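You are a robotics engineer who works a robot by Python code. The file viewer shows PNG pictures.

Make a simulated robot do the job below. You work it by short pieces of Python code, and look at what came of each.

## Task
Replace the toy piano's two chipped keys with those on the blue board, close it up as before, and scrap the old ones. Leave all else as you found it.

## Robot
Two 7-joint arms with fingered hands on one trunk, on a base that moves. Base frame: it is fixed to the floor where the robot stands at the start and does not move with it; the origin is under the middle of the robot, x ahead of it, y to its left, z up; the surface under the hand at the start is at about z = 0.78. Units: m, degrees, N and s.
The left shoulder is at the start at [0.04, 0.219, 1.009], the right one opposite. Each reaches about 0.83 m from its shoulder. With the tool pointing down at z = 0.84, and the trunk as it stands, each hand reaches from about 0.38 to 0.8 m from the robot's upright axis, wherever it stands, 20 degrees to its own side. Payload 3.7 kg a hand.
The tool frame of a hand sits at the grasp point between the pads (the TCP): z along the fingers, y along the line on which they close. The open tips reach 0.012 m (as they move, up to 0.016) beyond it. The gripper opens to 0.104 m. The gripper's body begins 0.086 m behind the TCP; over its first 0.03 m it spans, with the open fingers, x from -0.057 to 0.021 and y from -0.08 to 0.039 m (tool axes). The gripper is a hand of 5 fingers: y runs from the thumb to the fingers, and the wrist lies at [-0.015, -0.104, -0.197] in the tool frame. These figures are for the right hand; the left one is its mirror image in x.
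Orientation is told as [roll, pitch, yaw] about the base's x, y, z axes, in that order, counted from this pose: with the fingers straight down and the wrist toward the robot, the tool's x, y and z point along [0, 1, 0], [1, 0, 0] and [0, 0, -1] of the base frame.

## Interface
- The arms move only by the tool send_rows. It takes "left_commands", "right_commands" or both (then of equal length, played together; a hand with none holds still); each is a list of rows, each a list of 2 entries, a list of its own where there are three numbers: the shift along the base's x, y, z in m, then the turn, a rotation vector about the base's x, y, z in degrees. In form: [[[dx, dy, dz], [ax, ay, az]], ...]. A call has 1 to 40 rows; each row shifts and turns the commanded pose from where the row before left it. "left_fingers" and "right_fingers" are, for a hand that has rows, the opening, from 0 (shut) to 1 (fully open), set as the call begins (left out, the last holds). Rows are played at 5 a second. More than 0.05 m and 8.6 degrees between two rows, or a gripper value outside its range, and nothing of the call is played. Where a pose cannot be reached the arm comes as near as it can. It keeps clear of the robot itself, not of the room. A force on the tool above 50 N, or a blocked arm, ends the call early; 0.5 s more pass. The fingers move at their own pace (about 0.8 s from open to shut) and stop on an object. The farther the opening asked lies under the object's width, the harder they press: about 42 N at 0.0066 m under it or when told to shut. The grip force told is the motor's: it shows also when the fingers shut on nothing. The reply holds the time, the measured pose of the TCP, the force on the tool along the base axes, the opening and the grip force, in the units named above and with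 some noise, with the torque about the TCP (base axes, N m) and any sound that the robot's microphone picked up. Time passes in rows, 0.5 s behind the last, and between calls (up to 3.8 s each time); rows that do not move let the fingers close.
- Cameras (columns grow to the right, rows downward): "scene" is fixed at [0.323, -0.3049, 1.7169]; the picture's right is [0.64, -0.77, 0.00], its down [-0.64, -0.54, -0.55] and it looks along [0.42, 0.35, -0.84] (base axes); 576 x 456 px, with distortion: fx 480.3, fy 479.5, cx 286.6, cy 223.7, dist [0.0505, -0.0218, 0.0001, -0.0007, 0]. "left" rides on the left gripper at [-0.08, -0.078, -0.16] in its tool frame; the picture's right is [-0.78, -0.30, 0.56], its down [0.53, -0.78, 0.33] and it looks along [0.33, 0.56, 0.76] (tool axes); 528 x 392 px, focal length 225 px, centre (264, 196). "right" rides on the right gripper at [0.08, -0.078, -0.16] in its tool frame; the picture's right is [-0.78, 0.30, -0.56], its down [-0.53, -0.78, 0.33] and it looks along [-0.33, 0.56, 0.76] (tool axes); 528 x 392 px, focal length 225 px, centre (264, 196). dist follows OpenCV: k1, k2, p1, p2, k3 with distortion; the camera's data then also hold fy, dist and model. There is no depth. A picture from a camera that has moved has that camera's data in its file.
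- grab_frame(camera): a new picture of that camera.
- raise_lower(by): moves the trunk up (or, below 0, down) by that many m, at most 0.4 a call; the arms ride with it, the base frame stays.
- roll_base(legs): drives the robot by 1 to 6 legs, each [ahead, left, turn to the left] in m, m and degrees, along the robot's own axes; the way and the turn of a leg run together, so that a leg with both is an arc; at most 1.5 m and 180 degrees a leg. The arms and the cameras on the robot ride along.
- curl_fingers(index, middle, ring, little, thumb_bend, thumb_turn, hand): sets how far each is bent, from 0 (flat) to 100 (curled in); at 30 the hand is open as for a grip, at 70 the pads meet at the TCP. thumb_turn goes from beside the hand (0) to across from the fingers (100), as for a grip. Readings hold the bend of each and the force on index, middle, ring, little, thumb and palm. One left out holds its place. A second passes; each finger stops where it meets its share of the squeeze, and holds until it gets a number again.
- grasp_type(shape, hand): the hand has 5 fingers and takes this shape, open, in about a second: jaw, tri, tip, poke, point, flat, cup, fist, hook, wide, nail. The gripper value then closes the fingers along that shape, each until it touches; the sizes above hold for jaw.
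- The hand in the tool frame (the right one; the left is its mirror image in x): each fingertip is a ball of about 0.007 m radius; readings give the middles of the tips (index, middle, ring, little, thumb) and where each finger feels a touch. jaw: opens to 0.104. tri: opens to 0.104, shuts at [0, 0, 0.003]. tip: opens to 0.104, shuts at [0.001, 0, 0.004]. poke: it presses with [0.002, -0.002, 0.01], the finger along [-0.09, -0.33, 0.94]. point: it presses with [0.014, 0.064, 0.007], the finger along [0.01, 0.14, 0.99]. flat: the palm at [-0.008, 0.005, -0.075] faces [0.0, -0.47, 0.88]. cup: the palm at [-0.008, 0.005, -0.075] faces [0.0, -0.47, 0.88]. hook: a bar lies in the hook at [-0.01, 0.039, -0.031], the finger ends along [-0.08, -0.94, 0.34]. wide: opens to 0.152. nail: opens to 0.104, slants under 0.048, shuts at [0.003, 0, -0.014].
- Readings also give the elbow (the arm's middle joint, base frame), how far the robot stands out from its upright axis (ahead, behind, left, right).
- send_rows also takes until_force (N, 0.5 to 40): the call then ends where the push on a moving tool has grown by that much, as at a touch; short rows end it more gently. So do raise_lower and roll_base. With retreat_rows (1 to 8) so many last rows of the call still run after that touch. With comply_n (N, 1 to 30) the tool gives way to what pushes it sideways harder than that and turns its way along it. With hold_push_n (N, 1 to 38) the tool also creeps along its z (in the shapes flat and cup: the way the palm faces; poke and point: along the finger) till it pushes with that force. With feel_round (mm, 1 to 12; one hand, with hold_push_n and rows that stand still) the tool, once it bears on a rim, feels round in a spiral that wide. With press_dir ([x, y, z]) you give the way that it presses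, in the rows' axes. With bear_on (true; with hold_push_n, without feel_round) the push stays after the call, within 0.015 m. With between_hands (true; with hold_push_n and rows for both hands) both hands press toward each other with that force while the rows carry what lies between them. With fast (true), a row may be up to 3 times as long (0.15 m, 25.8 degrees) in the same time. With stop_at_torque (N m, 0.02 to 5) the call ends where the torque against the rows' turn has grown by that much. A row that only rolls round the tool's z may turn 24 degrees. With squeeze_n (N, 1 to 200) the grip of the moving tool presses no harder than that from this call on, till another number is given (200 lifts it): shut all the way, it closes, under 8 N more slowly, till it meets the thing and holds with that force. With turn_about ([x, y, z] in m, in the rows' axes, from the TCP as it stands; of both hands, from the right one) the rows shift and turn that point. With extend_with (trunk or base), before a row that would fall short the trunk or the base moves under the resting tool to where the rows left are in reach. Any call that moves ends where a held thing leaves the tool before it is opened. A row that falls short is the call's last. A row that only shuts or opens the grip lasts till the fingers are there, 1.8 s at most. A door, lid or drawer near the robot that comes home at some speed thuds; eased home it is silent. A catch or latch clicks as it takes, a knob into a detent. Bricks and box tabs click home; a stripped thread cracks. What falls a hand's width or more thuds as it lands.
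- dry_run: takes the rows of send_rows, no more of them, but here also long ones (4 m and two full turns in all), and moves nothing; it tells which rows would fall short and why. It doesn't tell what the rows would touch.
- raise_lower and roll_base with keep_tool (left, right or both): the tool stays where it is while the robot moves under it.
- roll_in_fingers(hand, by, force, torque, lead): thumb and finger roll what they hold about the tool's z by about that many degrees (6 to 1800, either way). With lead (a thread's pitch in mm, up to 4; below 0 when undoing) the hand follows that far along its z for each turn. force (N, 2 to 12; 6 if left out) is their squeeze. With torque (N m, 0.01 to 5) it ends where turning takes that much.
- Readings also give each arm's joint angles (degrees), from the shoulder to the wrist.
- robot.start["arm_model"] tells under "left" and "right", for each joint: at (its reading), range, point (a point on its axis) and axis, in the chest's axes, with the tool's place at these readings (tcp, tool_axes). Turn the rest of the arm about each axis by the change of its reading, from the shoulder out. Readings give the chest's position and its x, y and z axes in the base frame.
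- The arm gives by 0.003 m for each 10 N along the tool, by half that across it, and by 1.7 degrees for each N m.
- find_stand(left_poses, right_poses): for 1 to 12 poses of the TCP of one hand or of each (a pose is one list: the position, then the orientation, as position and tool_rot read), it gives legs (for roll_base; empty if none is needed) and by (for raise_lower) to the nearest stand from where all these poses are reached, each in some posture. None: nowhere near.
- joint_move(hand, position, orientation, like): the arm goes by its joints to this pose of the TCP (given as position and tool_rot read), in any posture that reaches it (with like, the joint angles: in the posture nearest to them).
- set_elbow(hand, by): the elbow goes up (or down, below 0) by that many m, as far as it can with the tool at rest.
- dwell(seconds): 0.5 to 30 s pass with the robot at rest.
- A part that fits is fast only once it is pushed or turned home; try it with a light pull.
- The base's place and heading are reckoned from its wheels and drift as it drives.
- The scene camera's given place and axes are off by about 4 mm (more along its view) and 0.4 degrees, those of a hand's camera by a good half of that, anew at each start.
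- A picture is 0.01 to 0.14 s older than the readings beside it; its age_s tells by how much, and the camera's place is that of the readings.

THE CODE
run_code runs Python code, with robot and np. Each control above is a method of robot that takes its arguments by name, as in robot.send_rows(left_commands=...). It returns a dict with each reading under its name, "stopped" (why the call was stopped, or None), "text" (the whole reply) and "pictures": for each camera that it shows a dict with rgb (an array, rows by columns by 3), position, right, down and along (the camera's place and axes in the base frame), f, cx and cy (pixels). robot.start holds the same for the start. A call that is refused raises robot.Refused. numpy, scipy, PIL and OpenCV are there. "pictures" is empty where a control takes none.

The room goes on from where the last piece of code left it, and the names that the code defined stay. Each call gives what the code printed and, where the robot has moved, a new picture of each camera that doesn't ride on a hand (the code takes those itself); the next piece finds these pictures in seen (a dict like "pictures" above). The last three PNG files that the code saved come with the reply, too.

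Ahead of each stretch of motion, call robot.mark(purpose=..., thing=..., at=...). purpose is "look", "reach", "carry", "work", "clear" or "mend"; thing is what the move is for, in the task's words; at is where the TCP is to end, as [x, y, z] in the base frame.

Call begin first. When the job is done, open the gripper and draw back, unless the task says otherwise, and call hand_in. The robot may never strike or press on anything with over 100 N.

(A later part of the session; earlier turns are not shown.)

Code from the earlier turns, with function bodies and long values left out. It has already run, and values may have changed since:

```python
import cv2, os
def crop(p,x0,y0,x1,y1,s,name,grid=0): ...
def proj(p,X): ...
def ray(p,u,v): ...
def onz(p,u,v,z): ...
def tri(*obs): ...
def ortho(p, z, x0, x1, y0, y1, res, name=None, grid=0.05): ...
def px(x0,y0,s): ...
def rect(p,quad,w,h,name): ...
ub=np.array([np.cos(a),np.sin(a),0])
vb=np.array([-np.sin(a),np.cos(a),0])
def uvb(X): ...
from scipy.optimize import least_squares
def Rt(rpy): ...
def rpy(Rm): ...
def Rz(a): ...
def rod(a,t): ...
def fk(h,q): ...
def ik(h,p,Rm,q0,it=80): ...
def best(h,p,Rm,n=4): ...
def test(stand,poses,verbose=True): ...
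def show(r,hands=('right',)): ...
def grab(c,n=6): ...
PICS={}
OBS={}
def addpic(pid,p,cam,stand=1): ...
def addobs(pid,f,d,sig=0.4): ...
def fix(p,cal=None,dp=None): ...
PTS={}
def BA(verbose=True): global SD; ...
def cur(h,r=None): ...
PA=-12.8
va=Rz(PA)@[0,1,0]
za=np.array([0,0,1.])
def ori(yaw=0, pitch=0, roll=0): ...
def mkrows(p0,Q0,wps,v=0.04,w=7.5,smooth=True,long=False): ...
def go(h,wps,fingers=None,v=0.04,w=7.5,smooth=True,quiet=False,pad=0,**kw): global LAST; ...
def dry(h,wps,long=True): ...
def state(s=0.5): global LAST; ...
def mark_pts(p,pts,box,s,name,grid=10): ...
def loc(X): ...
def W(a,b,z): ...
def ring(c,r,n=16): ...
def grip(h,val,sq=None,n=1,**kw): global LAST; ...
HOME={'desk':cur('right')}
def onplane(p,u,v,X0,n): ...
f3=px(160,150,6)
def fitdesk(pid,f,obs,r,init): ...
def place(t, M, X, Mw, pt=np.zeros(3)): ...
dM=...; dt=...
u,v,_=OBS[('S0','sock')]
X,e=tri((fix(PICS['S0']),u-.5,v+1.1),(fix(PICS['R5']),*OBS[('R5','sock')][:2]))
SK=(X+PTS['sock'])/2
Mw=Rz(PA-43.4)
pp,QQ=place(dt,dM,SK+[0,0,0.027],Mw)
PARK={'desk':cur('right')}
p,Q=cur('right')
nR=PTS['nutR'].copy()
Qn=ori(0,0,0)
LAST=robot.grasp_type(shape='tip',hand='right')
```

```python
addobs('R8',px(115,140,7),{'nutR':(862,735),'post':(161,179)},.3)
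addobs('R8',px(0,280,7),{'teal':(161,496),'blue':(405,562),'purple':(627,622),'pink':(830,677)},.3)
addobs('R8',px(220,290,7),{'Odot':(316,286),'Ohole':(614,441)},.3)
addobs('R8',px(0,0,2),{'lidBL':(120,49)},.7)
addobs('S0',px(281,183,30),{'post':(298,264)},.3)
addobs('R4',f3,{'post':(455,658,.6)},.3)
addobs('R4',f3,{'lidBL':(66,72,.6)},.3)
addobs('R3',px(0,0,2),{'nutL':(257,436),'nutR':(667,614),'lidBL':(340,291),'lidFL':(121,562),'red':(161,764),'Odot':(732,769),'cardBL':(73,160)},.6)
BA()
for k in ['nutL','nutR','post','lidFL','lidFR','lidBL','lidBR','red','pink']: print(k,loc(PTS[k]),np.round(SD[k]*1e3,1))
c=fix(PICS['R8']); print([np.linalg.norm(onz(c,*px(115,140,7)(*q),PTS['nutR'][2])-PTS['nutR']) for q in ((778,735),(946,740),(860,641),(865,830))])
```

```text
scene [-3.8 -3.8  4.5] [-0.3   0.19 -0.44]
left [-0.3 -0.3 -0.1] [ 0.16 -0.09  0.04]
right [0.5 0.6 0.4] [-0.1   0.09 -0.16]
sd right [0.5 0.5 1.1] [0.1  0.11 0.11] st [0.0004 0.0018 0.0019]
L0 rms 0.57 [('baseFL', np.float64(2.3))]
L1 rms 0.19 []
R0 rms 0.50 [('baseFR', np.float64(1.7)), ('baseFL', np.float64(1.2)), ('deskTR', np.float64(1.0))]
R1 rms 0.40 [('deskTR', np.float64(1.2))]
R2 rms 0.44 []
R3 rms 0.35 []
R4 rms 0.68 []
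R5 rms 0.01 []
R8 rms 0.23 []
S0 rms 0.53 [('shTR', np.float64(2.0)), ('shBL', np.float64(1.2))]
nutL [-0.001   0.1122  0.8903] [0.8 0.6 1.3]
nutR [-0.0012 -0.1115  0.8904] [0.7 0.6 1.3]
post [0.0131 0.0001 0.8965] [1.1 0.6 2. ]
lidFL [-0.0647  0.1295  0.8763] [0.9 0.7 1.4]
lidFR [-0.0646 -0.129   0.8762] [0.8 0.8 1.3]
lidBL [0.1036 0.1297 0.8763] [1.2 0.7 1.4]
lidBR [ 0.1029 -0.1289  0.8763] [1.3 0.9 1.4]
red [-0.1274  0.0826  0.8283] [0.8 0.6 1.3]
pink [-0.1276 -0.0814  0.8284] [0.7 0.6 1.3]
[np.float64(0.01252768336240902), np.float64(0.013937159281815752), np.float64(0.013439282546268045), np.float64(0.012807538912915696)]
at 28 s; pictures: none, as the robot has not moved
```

```python
O=(PTS['nutL']+PTS['nutR'])/2*[1,1,0]; d=PTS['nutL']-PTS['nutR']; print(np.degrees(np.arctan2(-d[0],d[1])),O)
gR=PTS['nutR']*[1,1,0]+[0,0,0.8895]-Qn@[0.001,0,0]
go('right',[(gR,Qn)],fingers=0.40,v=0.012,until_force=4)
print(LAST['right_fingertips'])
HOME['nutR']=cur('right')
addpic('R9',grab('right'),'right'); crop(PICS['R9'],200,180,310,290,8,'a.png',10)
robot.mark(purpose='work',thing='right lid nut: undo',at=list(map(float,gR+[0,0,.01])))
LAST=robot.roll_in_fingers(hand='right',by=-360,force=8,lead=-1.5)
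print(LAST['text'])
addpic('R10',grab('right'),'right'); crop(PICS['R10'],200,180,310,290,8,'b.png',10)
```

```text
-12.850714642498435 [0.7869 0.0909 0.    ]
stopped: None t 32.2
right pos [0.7614, -0.0176, 0.8901] rot [0.0, 0.0, -12.7] F [0.0, -0.1, 0.5] Tq [-0.02, 0.03, -0.03] gap 0.0381 grip 0.1 ff [0.0, 0.0, 0.0, 0.0, 0.1, 0.0]
   q [99.2, 74.1, -85.1, 121.5, -117.5, 94.4, -101.3] elbow(bench) [ 0.595 -0.127  1.032]
   base [0.2124, 0.1512, 22.7] chest [0.213, 0.1489, 1.0125]
   extra {"right joints allow a turn about the tool's z of": [290.0, -50.0]}
  > right joints allow a turn about the tool's z of: [290.0, -50.0]
[[0.0004, 0.0272, 0.0042], [-0.0098, -0.0035, -0.0477], [-0.0243, -0.0065, -0.0546], [-0.0357, -0.0077, -0.0623], [-0.0007, -0.0286, 0.0027]]
clock: 65.0
left_position: [0.6179, 0.589, 1.0563]
left_tool_rot: [-0.1, 0.1, 22.5]
left_contact_force: [0.1, -0.4, 0.5]
left_mean force: [0.0, -0.09, 0.14]
left_torque: [0.02, 0.0, -0.01]
left_finger_gap: 0.1037
left_gripper_force: 0.0
left_shape: jaw
left_bend: [30.0, 30.0, 30.0, 30.0, 30.0, 97.0]
left_finger forces: [0.0, 0.1, 0.0, 0.1, 0.1, 0.0]
left_fingertips: [[-0.0062, 0.0579, 0.0027], [0.0107, 0.0587, 0.0045], [0.0278, 0.06, 0.0], [0.0429, 0.0572, -0.0187], [0.0, -0.0586, 0.0018]]
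left_joint angles: [99.6, 43.3, -57.1, 88.0, 69.6, -101.9, 36.9]
left_elbow: [0.3053, 0.6458, 1.069]
right_position: [0.7604, -0.0207, 0.8932]
right_tool_rot: [-0.1, 0.5, -12.6]
right_contact_force: [-0.3, 0.0, -1.0]
right_mean force: [0.24, -0.09, -0.24]
right_torque: [-0.02, -0.01, -0.01]
right_finger_gap: 0.026
right_gripper_force: 0.0
right_shape: tip
right_bend: [58.0, 93.0, 95.0, 96.0, 59.0, 100.0]
right_finger forces: [0.0, 0.0, 0.0, 0.0, 0.1, 0.0]
right_fingertips: [[0.0004, 0.0224, 0.0056], [-0.0098, -0.0035, -0.0477], [-0.0243, -0.0065, -0.0546], [-0.0357, -0.0077, -0.0623], [-0.0003, -0.022, 0.0028]]
right_joint angles: [133.4, 71.8, -124.2, 121.3, -111.7, 84.5, -97.5]
right_elbow: [0.5301, -0.2803, 1.0853]
trunk travel left (down, up): [-0.251, 0.22]
robot x, y, heading: [0.2124, 0.1512, 22.7]
stands out: [0.62, 0.418, 0.502, 0.589]
chest position: [0.2124, 0.1481, 1.0156]
chest axes: [[0.9239, 0.3827, -0.0012], [-0.3827, 0.9239, 0.0005], [0.0013, 0.0, 1.0]]
fingers rolled: -360.0
strokes: 3
at 65 s; pictures: scene, a.png, b.png
```

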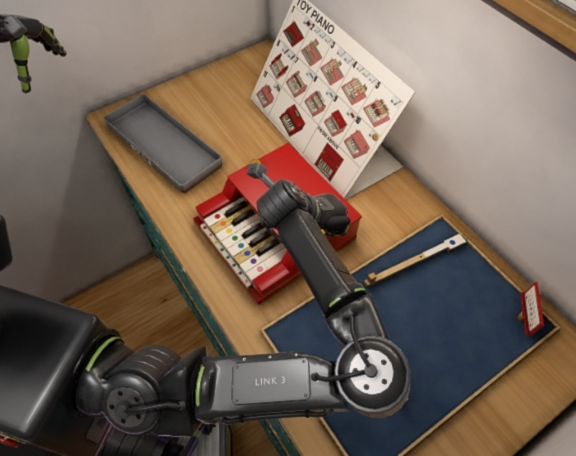

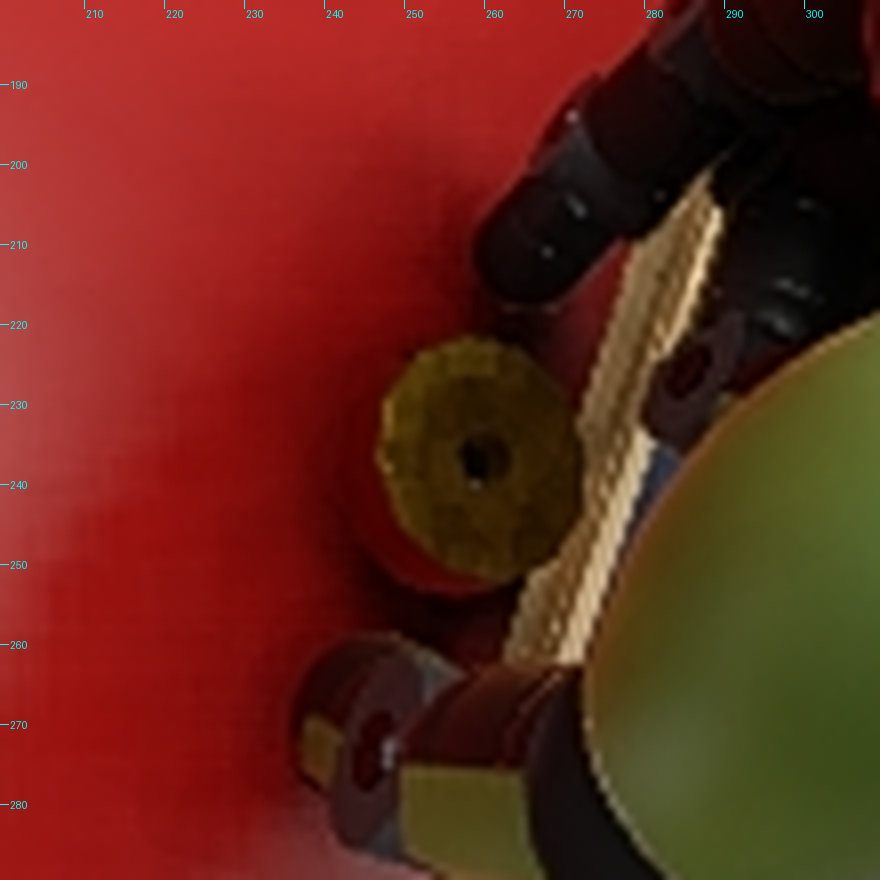

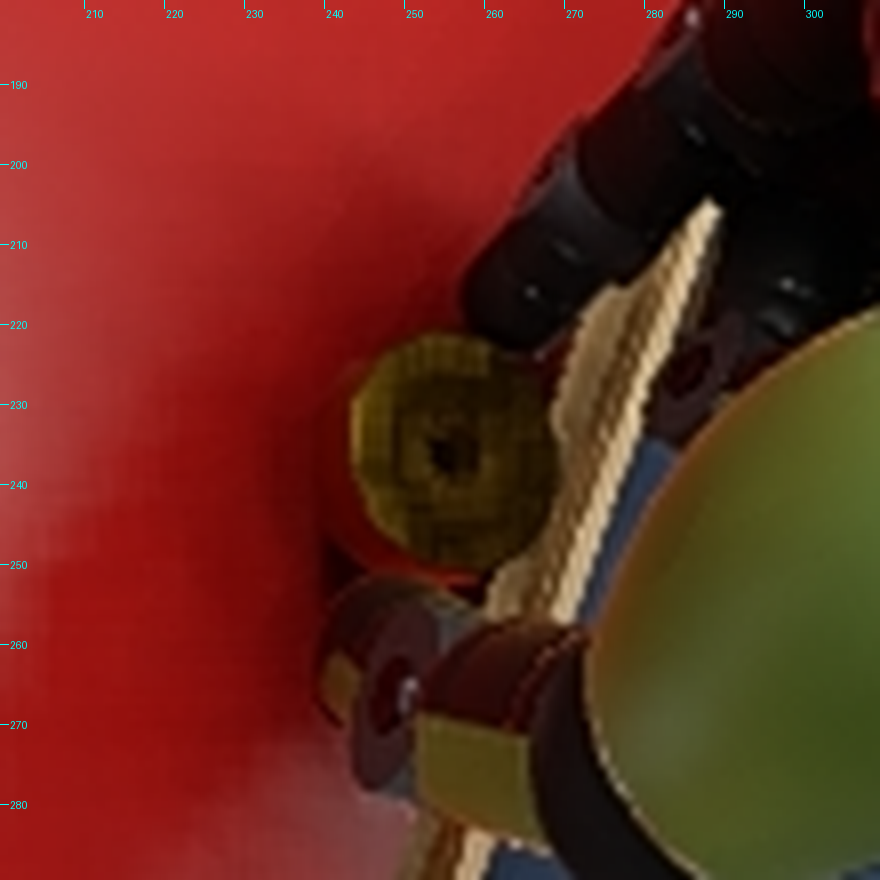

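```python
def onaxis(c,u,v,X):
    d=ray(c,u,v); A=np.stack([d,-za],1); s=np.linalg.lstsq(A,X*[1,1,0]-c['position'],rcond=None)[0]
    return s[1],c['position']+s[0]*d-X*[1,1,0]-s[1]*za
f9=px(200,180,8)
print(onaxis(fix(PICS['R9']),*f9(483,459),PTS['nutR']),onaxis(fix(PICS['R10']),*f9(454,455),PTS['nutR']))
mark_pts(fix(PICS['R10']),[PTS[k] for k in ('post','lidBL','lidBR','lidFR','teal','blue','purple','pink','Odot')],(0,0,400,392),3,'a.png',20)
mark_pts(fix(PICS['R9']),[PTS[k] for k in ('post','lidBL','lidBR','lidFR','teal','blue','purple','pink','Odot')],(0,0,400,392),3,'b.png',20)
```

```text
(np.float64(0.8922100472364582), array([-0.0003, -0.0002, -0.    ])) (np.float64(0.8898063610532074), array([-0.0001, -0.    ,  0.    ]))
at 65 s; pictures: a.png, b.png
```

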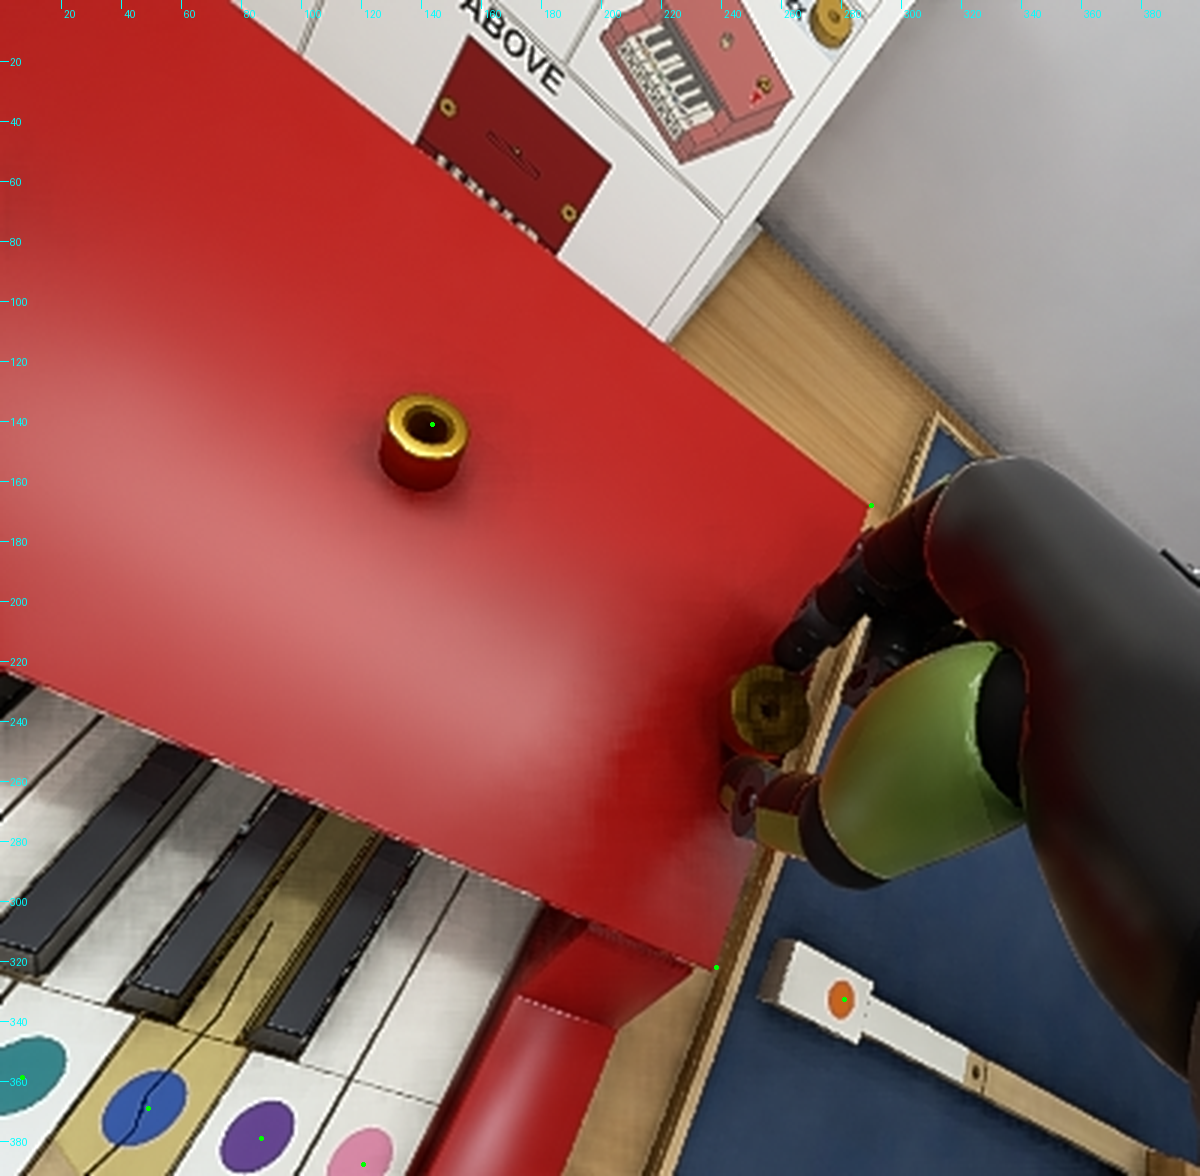

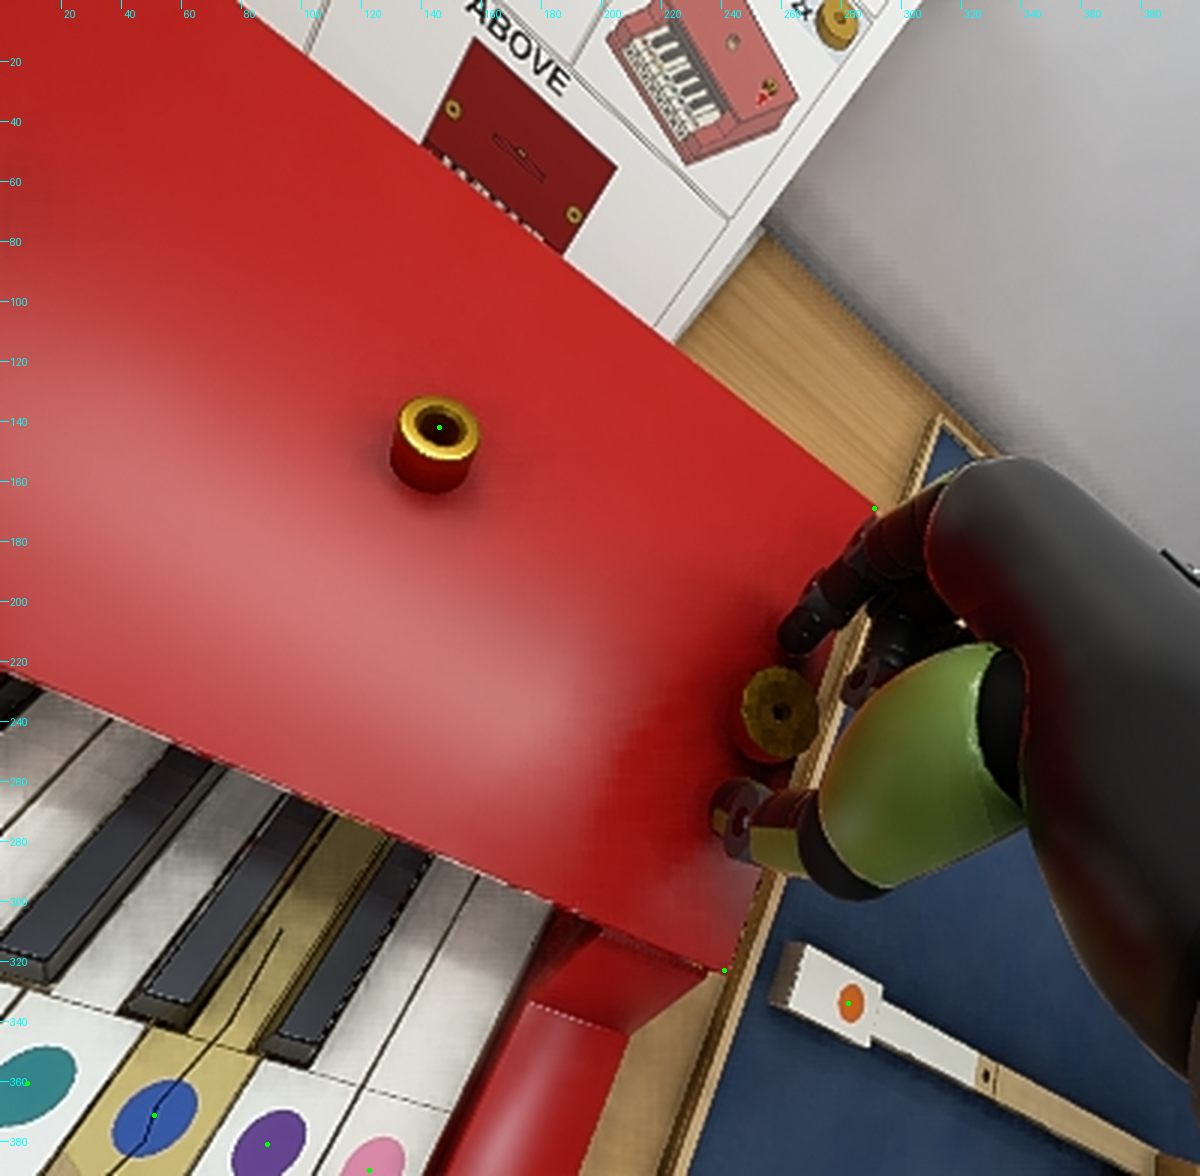

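```python
go('right',[(gR+[0,0,0.0015]+0.0005*va,Qn)],v=0.005,smooth=False)
def roll(**kw):
    global LAST
    LAST=robot.roll_in_fingers(hand='right',**kw); show(LAST); print('   tips',LAST['right_fingertips'])
roll(by=-720,force=8,lead=-1.5)
addpic('R11',grab('right'),'right'); crop(PICS['R11'],200,180,310,290,8,'b.png',10)
mark_pts(fix(PICS['R11']),[PTS[k] for k in ('post','lidBL','lidBR','lidFR','teal','blue','purple','pink','Odot')],(0,0,400,392),3,'a.png',20)
```

```text
stopped: None t 65.5
right pos [0.7629, -0.019, 0.8902] rot [0.0, -0.2, -12.6] F [0.0, -0.1, 0.7] Tq [0.03, 0.04, 0.01] gap 0.026 grip 0.0 ff [0.0, 0.1, 0.0, 0.0, 0.1, 0.0]
   q [132.9, 71.6, -124.4, 121.6, -112.8, 84.1, -96.6] elbow(bench) [ 0.582 -0.131  1.087]
   base [0.2124, 0.1512, 22.7] chest [0.2125, 0.1482, 1.0156]
   extra {"right joints allow a turn about the tool's z of": [290.0, -50.0]}
  > right joints allow a turn about the tool's z of: [290.0, -50.0]
stopped: None t 122.0
right pos [0.7619, -0.0186, 0.8932] rot [-0.4, 0.2, -12.6] F [1.0, 0.0, -0.6] Tq [-0.02, 0.01, -0.01] gap 0.0286 grip 0.1 ff [0.0, 0.0, 0.0, 0.1, 0.0, 0.0]
   q [135.0, 70.9, -126.3, 121.2, -111.5, 84.0, -97.0] elbow(bench) [ 0.585 -0.127  1.093]
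   base [0.2124, 0.1512, 22.7] chest [0.2124, 0.1481, 1.0152]
   extra {'left_mean force': [0.27, 0.21, -0.04], 'right_mean force': [0.26, 0.03, -0.51], 'fingers rolled': -720.0, 'strokes': 5}
   tips [[0.0006, 0.0224, 0.0037], [-0.0093, -0.0035, -0.0481], [-0.0243, -0.0065, -0.0546], [-0.0357, -0.0077, -0.0623], [0.0001, -0.0229, 0.0028]]
at 122 s; pictures: scene, b.png, a.png
```

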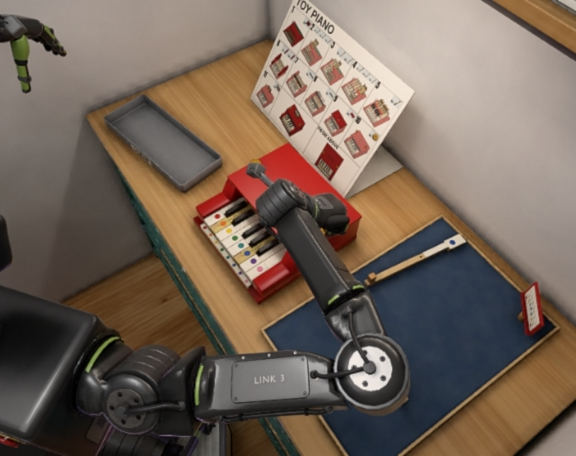

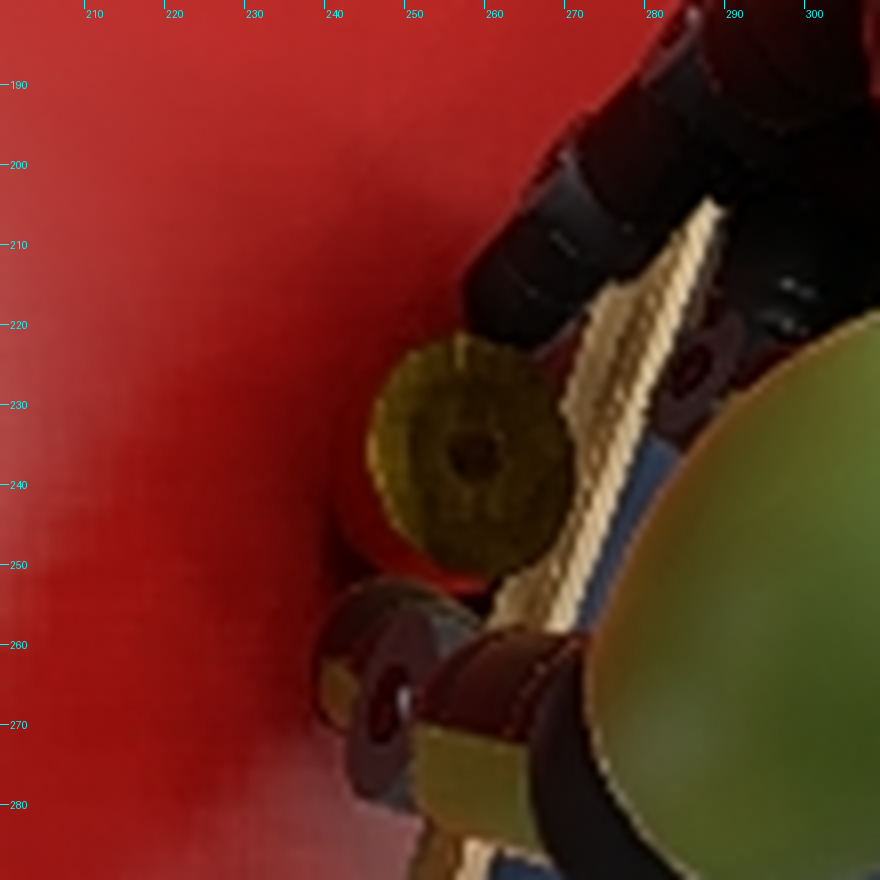

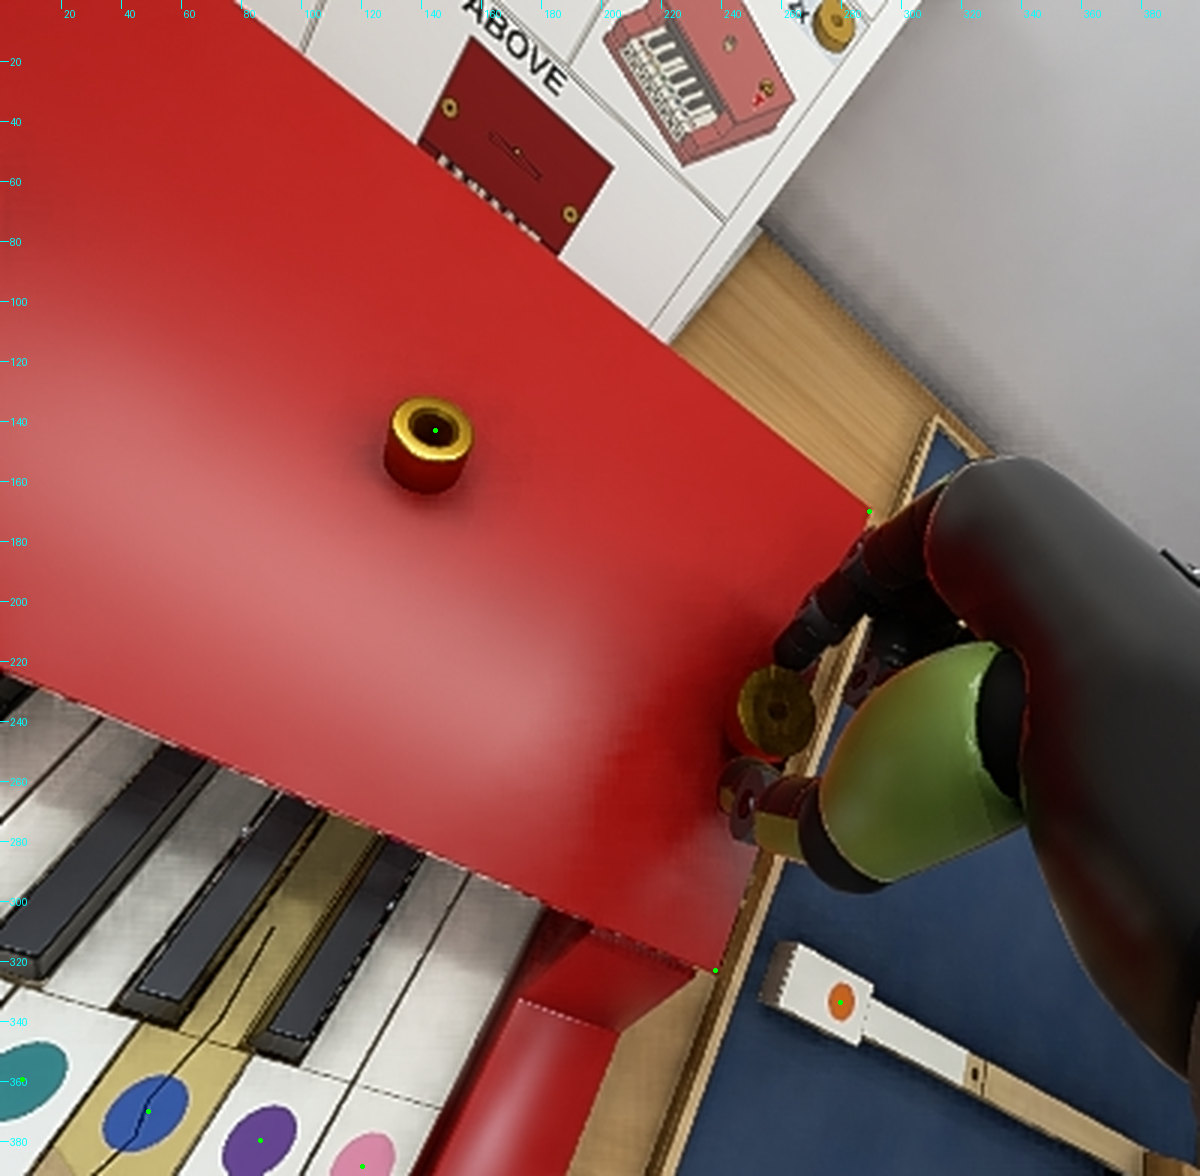

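```python
def patch(c,X,half=0.012,res=0.0003):
    t=np.arange(-half,half+1e-9,res); A,B=np.meshgrid(t,t,indexing='ij')
    uv=proj(c,np.stack([X[0]+A,X[1]+B,np.full_like(A,X[2])],-1)).astype(np.float32)
    H,Wd=c['rgb'].shape[:2]; ok=(uv[...,0]>1)&(uv[...,0]<Wd-2)&(uv[...,1]>1)&(uv[...,1]<H-2)
    return cv2.remap(c['rgb'],uv[...,0],uv[...,1],cv2.INTER_CUBIC).astype(np.float32),ok,A,B
def finddot(c,X,rad=0.0058):
    X=np.array(X,float)
    for it in range(4):
        im,ok,A,B=patch(c,X,rad*1.7,0.0002); r=np.hypot(A,B)
        if not ok[r<rad*1.35].all(): return None
        cin=np.median(im[r<rad*0.55],0); cout=np.median(im[(r>rad*1.3)&(r<rad*1.6)&ok],0); d=cin-cout
        if np.linalg.norm(d)<35: return None
        w=np.clip(((im-cout)@d/(d@d)-0.25)/0.5,0,1)*(r<rad*1.5)*ok
        X[:2]+=[(w*A).sum()/w.sum(),(w*B).sum()/w.sum()]
    area=w.sum()*0.0002**2; r=np.hypot(A,B)
    if not 0.7<area/(np.pi*rad**2)<1.35 or w[r<rad*0.7].mean()<0.9 or w[(r>rad*1.25)&(r<rad*1.5)].mean()>0.12: return None
    return proj(c,X)
DOTS=['red','orange','yellow','green','teal','blue','purple','pink']
def pnp(p,obs,sp=0.0008,sr=0.2,verbose=True):
    # obs: list of (X,(u,v),sigma)
    X=np.array([o[0] for o in obs]); U=np.array([o[1] for o in obs]); sg=np.array([o[2] for o in obs])[:,None]
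    f=lambda x:np.r_[((proj(fix(p,None,x),X)-U)/sg).ravel(),x[:3]/sp,x[3:]/np.radians(sr)]
    s=least_squares(f,np.zeros(6),x_scale=1e-3,loss='soft_l1',f_scale=2); c=fix(p,None,s.x)
    if verbose: print('pnp n=%d'%len(obs),'dpos',np.round((c['position']-fix(p)['position'])*1e3,1),'drot',np.round(np.degrees(s.x[3:]),2),'err',np.round(np.linalg.norm(proj(c,X)-U,axis=1),1))
    return c
def reg(pid,extra=(),keys=None,**kw):
    p=PICS[pid]; c=fix(p); obs=[]
    for k in (keys or DOTS+['Odot','Bdot']):
        q=finddot(c,PTS[k])
        if q is not None: obs.append((PTS[k],q,0.25))
    obs+=[(PTS[k] if isinstance(k,str) else k,q,s) for k,q,s in extra]
    return pnp(p,obs,**kw) if obs else c
f0=px(0,0,3)
for pid,ex,q in (('R9',[('post',f0(439,428),.4),('lidBR',f0(877,511),.6),('lidFR',f0(727,973),.6)],(483,459)),('R10',[('post',f0(428,426),.4),('lidBR',f0(870,507),.6),('lidFR',f0(715,970),.6)],(454,455)),('R11',[('post',f0(433,428),.4),('lidBR',f0(871,509),.6),('lidFR',f0(717,972),.6)],(473,456))):
    c=reg(pid,ex); print(pid,onaxis(c,*f9(*q),PTS['nutR']))
```

```text
pnp n=4 dpos [ 0.5 -0.1 -0.5] drot [-0.06 -0.08  0.16] err [0.2 0.3 1.  0.4]
R9 (np.float64(0.891382082466804), array([-0., -0.,  0.]))
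pnp n=5 dpos [ 0.3 -0.6  0.7] drot [-0.03 -0.05 -0.09] err [0.1 0.1 0.4 0.2 1. ]
R10 (np.float64(0.8913328425113909), array([-0.0001, -0.0001,  0.    ]))
pnp n=4 dpos [ 0.4 -0.4 -0.9] drot [-0.09 -0.02  0.07] err [0.  0.2 0.3 0.5]
R11 (np.float64(0.8938011988182674), array([0.0001, 0.    , 0.    ]))
at 122 s; pictures: none, as the robot has not moved
```

```python
roll(by=-1080,force=7,lead=-1.0)
print([l for l in LAST['text'].split('\n') if not l.startswith(('left_','right_'))])
addpic('R12',grab('right'),'right'); crop(PICS['R12'],200,180,310,290,8,'b.png',10)
mark_pts(fix(PICS['R12']),[PTS[k] for k in ('post','lidBL','lidBR','lidFR','teal','blue','purple','pink','Odot')],(0,0,400,392),3,'a.png',20)
```

```text
stopped: it has come off its thread and is still held t 165.1
right pos [0.7615, -0.0195, 0.9011] rot [-0.9, 0.4, 18.0] F [-0.1, 0.2, -0.2] Tq [0.01, 0.02, 0.01] gap 0.0191 grip 7.2 ff [7.0, 0.0, 0.1, 0.0, 7.0, 0.0]
   q [137.6, 80.1, -125.0, 118.7, -103.2, 70.3, -136.0] elbow(bench) [ 0.561 -0.164  1.062]
   base [0.2124, 0.1512, 22.7] chest [0.2124, 0.1479, 1.0152]
   extra {'right_touch': [[-0.0007, 0.0133, 0.0035], None, None, None, [-0.0013, -0.0118, 0.0036]], 'fingers rolled': -570.0, 'strokes': 4}
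   tips [[-0.0002, 0.0177, 0.0037], [-0.008, -0.0028, -0.0589], [-0.0254, -0.0046, -0.0655], [-0.0368, -0.0063, -0.0711], [-0.0006, -0.0172, 0.0029]]
['clock: 165.1', 'trunk travel left (down, up): [-0.253, 0.218]', 'robot x, y, heading: [0.2124, 0.1512, 22.7]', 'stands out: [0.62, 0.418, 0.502, 0.599]', 'chest position: [0.2124, 0.1479, 1.0152]', 'chest axes: [[0.9239, 0.3827, -0.0012], [-0.3827, 0.9239, 0.0006], [0.0013, -0.0001, 1.0]]', 'fingers rolled: -570.0', 'strokes: 4', 'stopped: it has come off its thread and is still held']
at 165 s; pictures: scene, b.png, a.png
```

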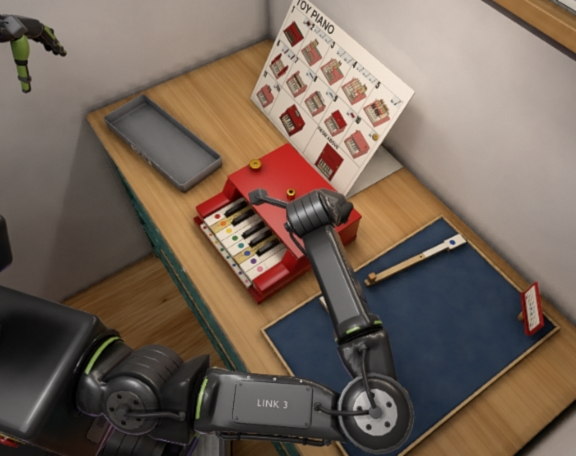

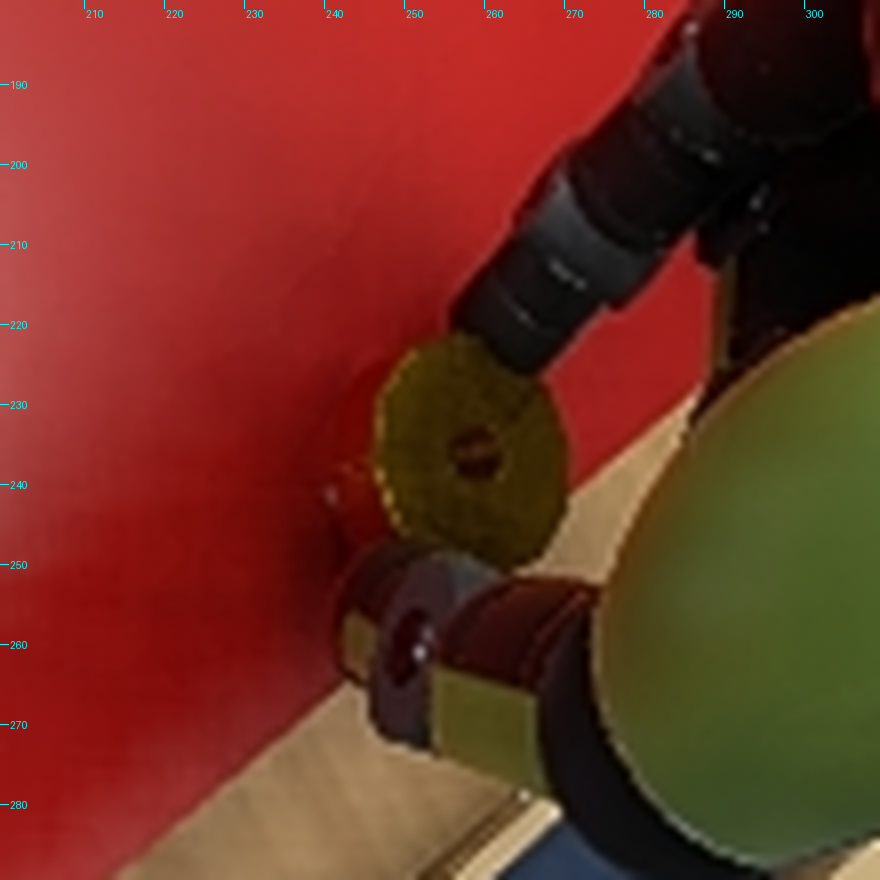

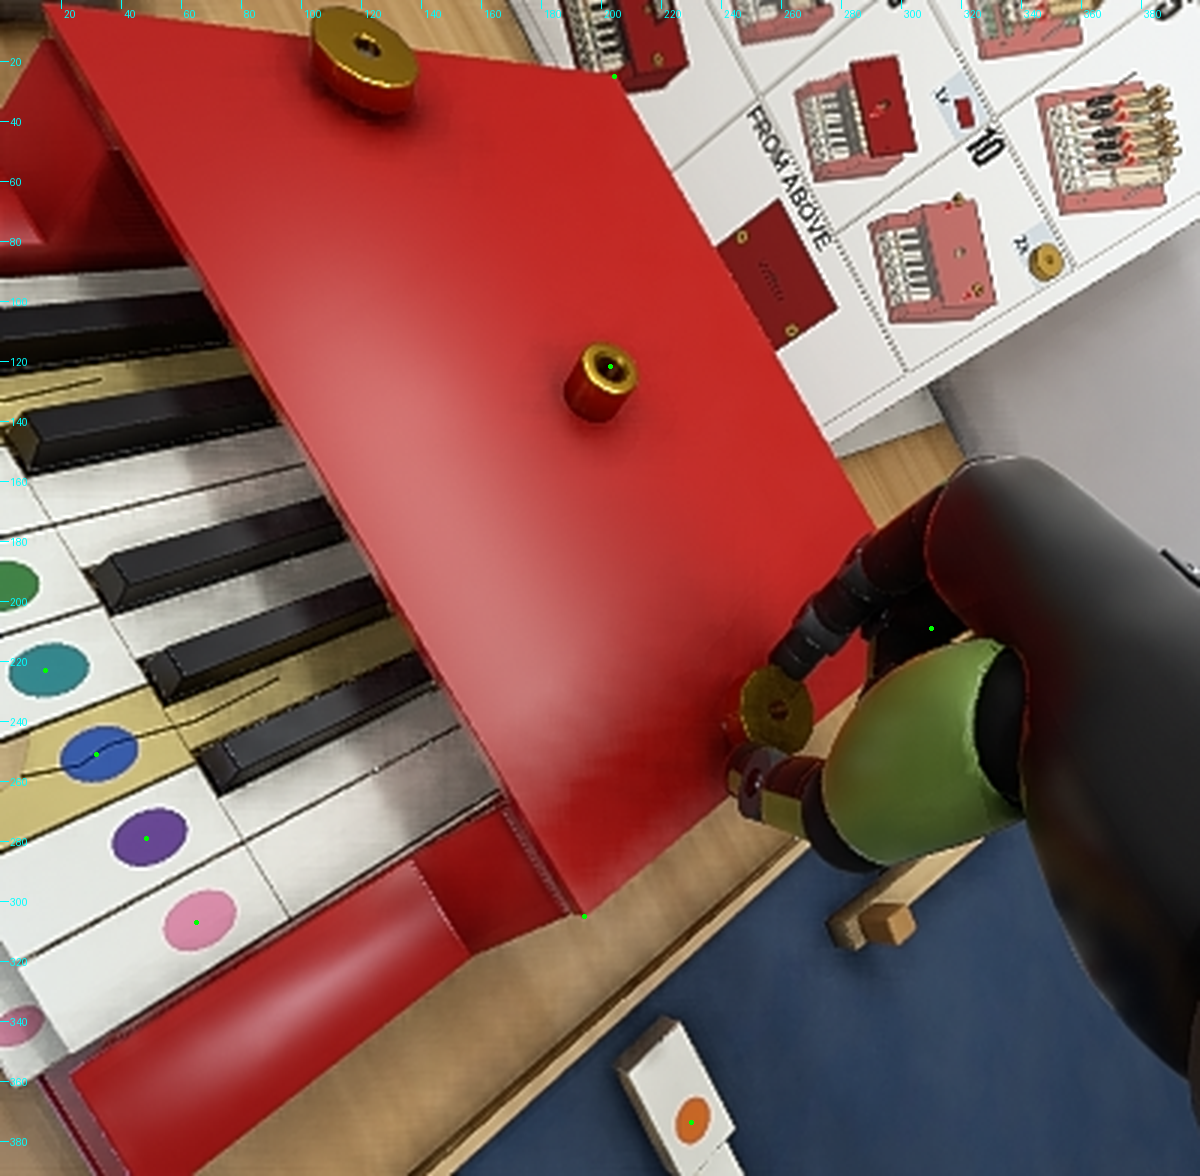

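```python
def B(u,v,z): return u*ub+v*vb+z*za
n1=B(0.965,-0.03,0.804)
robot.mark(purpose='carry',thing='right lid nut, to the blue board',at=list(map(float,n1)))
p,Q=cur('right'); Qp=ori(-12)
go('right',[(p+[0,0,.022],Q,0.008),(p+[.03,-.06,.03],ori(15)),(n1+[-.01,.015,.05],Qp),(n1+[0,0,.012],Qp,0.02)],v=0.04)
addpic('R13',grab('right'),'right'); crop(PICS['R13'],0,0,528,392,2,'a.png',20); crop(PICS['R13'],200,180,310,290,8,'b.png',10)
```

```text
stopped: None t 168.3
right pos [0.9234, -0.2785, 0.8178] rot [-0.2, -0.2, -24.9] F [0.1, 0.4, -1.0] Tq [-0.01, 0.0, 0.03] gap 0.0198 grip 11.9 ff [11.4, 0.0, 0.0, 0.1, 11.2, 0.1]
   q [114.8, 75.8, -123.9, 66.7, -106.6, 54.9, -134.6] elbow(bench) [ 0.584 -0.139  1.042]
   base [0.2124, 0.1512, 22.7] chest [0.2124, 0.1482, 1.0159]
   extra {'right_touch': [[0.001, 0.014, 0.004], None, None, None, [-0.0002, -0.0106, 0.0025]], "right joints allow a turn about the tool's z of": [70.0, -20.0]}
  > right joints allow a turn about the tool's z of: [70.0, -20.0]
at 168 s; pictures: scene, a.png, b.png
```

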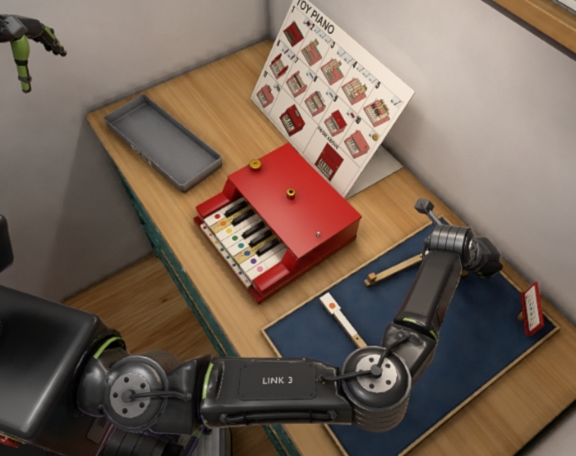

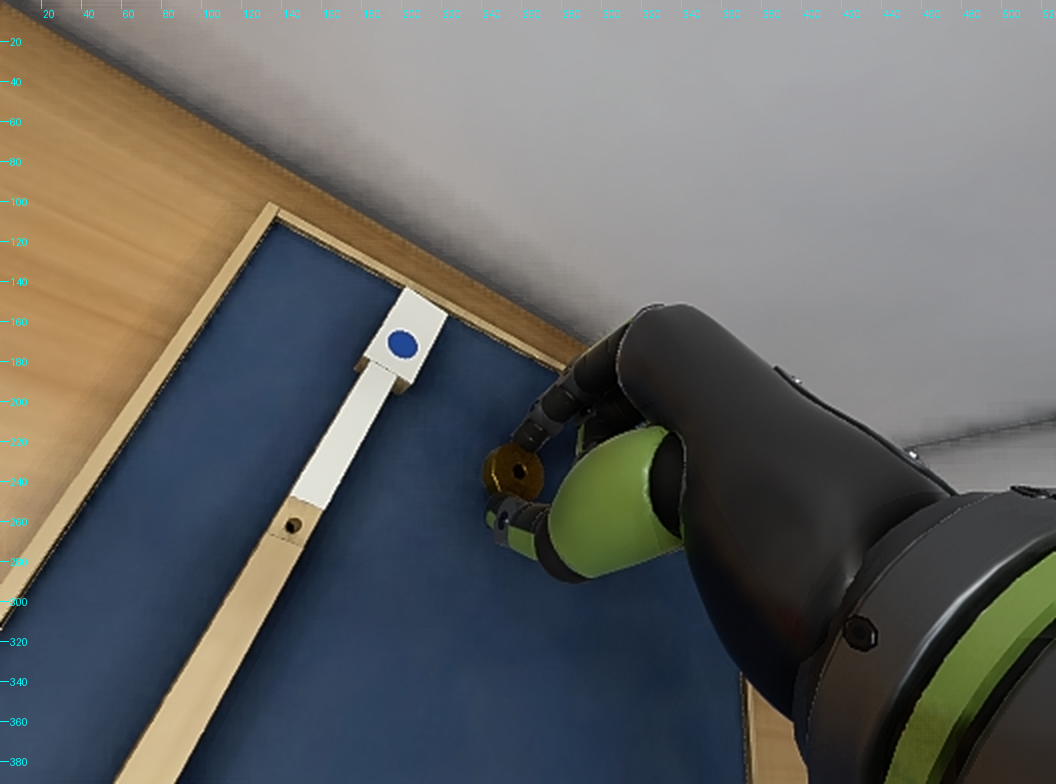

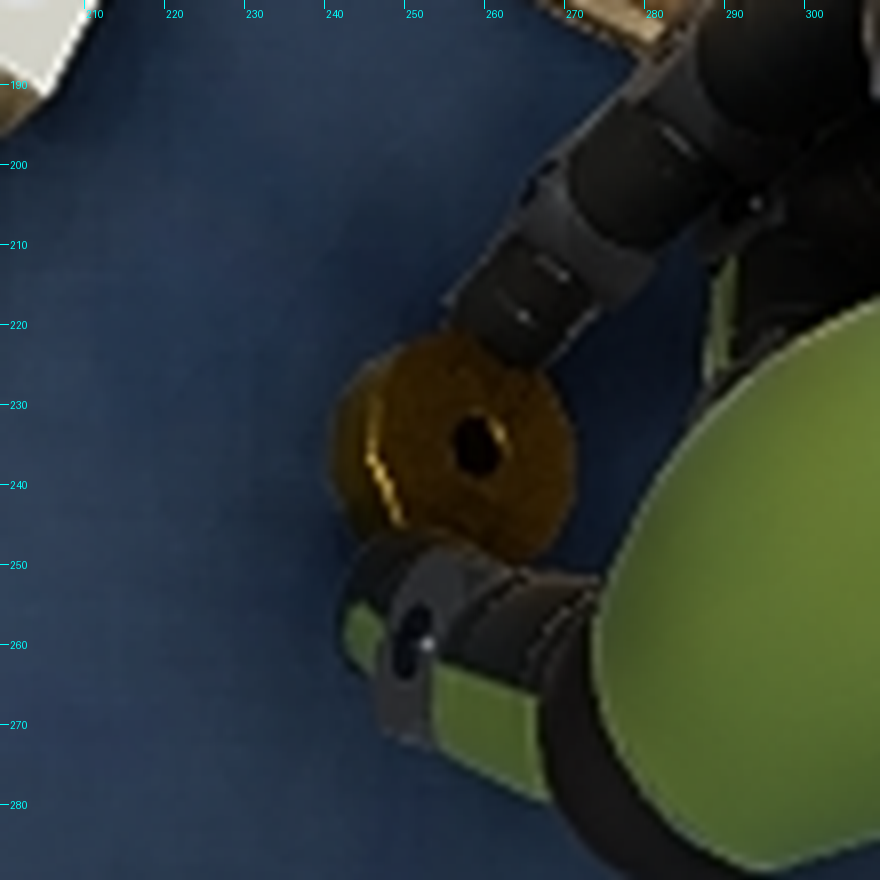

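```python
p,Q=cur('right')
go('right',[(p-[0,0,.020],Qp)],v=0.003,until_force=2.5,smooth=False)
PARK['nutR']=cur('right'); print(LAST.get('right_touch'))
p,Q=cur('right')
if LAST['stopped'] and p[2]<0.81:
    robot.mark(purpose='clear',thing='right lid nut',at=list(map(float,p+[0,0,.04])))
    grip('right',0.38)
    addpic('R14',grab('right'),'right'); crop(PICS['R14'],200,180,310,290,8,'a.png',10)
    nL=PTS['nutL'].copy(); QL=ori(0)
    robot.mark(purpose='reach',thing='left lid nut',at=list(map(float,nL)))
    go('right',[(p+[0,0,.03],Qp,0.02),(p+[-.04,.08,.125],ori(-5)),(nL+[0,-.04,0.05],QL),(nL+[0,0,0.03],QL,0.025)],v=0.045)
    addpic('R15',grab('right'),'right'); crop(PICS['R15'],0,0,528,392,2,'b.png',20); crop(PICS['R15'],190,180,300,290,8,'c.png',10)
```

```text
stopped: stopped in row 7 (right hand): the force on the tool changed by as much as was asked; the commanded pose now lies on the row's line, as far along as the tool got t 170.1
right pos [0.9247, -0.2785, 0.8025] rot [-0.1, -0.2, -24.7] F [-0.4, -0.4, 1.2] Tq [-0.02, 0.0, 0.01] gap 0.0198 grip 12.0 ff [11.9, 0.0, 0.0, 0.1, 11.4, 0.0]
   q [112.6, 75.6, -123.9, 66.3, -106.4, 52.7, -133.7] elbow(bench) [ 0.589 -0.134  1.041]
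   base [0.2124, 0.1512, 22.7] chest [0.2122, 0.1484, 1.0159]
   extra {'right_touch': [[0.0001, 0.0131, 0.0035], None, None, None, [0.0004, -0.0121, 0.0023]], "right joints allow a turn about the tool's z of": [70.0, -20.0], 'stopped in row 7 (right hand)': "the force on the tool changed by as much as was asked; the commanded pose now lies on the row's line, as far along as the tool got"}
  > right joints allow a turn about the tool's z of: [70.0, -20.0]
  > stopped in row 7 (right hand): the force on the tool changed by as much as was asked; the commanded pose now lies on the row's line, as far along as the tool got
[[0.0001, 0.0131, 0.0035], None, None, None, [0.0004, -0.0121, 0.0023]]
stopped: None t 171.6
right pos [0.925, -0.2788, 0.8026] rot [-0.1, -0.1, -24.7] F [-0.7, -0.3, -0.9] Tq [0.02, 0.05, -0.02] gap 0.0382 grip 0.1 ff [0.1, 0.1, 0.0, 0.0, 0.0, 0.0]
   q [112.6, 75.5, -123.9, 66.2, -106.3, 52.8, -133.8] elbow(bench) [ 0.589 -0.134  1.041]
   base [0.2124, 0.1512, 22.7] chest [0.2124, 0.1482, 1.0159]
   extra {'left_mean force': [-0.04, -0.22, -0.18], 'right_mean force': [0.12, 0.23, 0.73], "right joints allow a turn about the tool's z of": [70.0, -20.0]}
   tips [[0.0005, 0.0272, 0.0039], [-0.0087, -0.0041, -0.0476], [-0.0247, -0.0066, -0.0557], [-0.0359, -0.0086, -0.0637], [-0.0003, -0.0281, 0.0036]]
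stopped: None t 175.9
right pos [0.812, 0.2002, 0.9212] rot [0.2, 0.1, -12.9] F [-0.7, -0.7, -0.2] Tq [-0.01, 0.05, -0.03] gap 0.0381 grip 0.0 ff [0.1, 0.1, 0.0, 0.0, 0.0, 0.0]
   q [118.4, 30.3, -110.7, 90.2, -102.9, 85.6, -87.0] elbow(bench) [0.619 0.09  1.136]
   base [0.2124, 0.1512, 22.7] chest [0.2116, 0.1511, 1.0086]
   extra {"right joints allow a turn about the tool's z of": [80.0, -70.0]}
  > right joints allow a turn about the tool's z of: [80.0, -70.0]
at 176 s; pictures: scene, a.png, b.png, c.png
```

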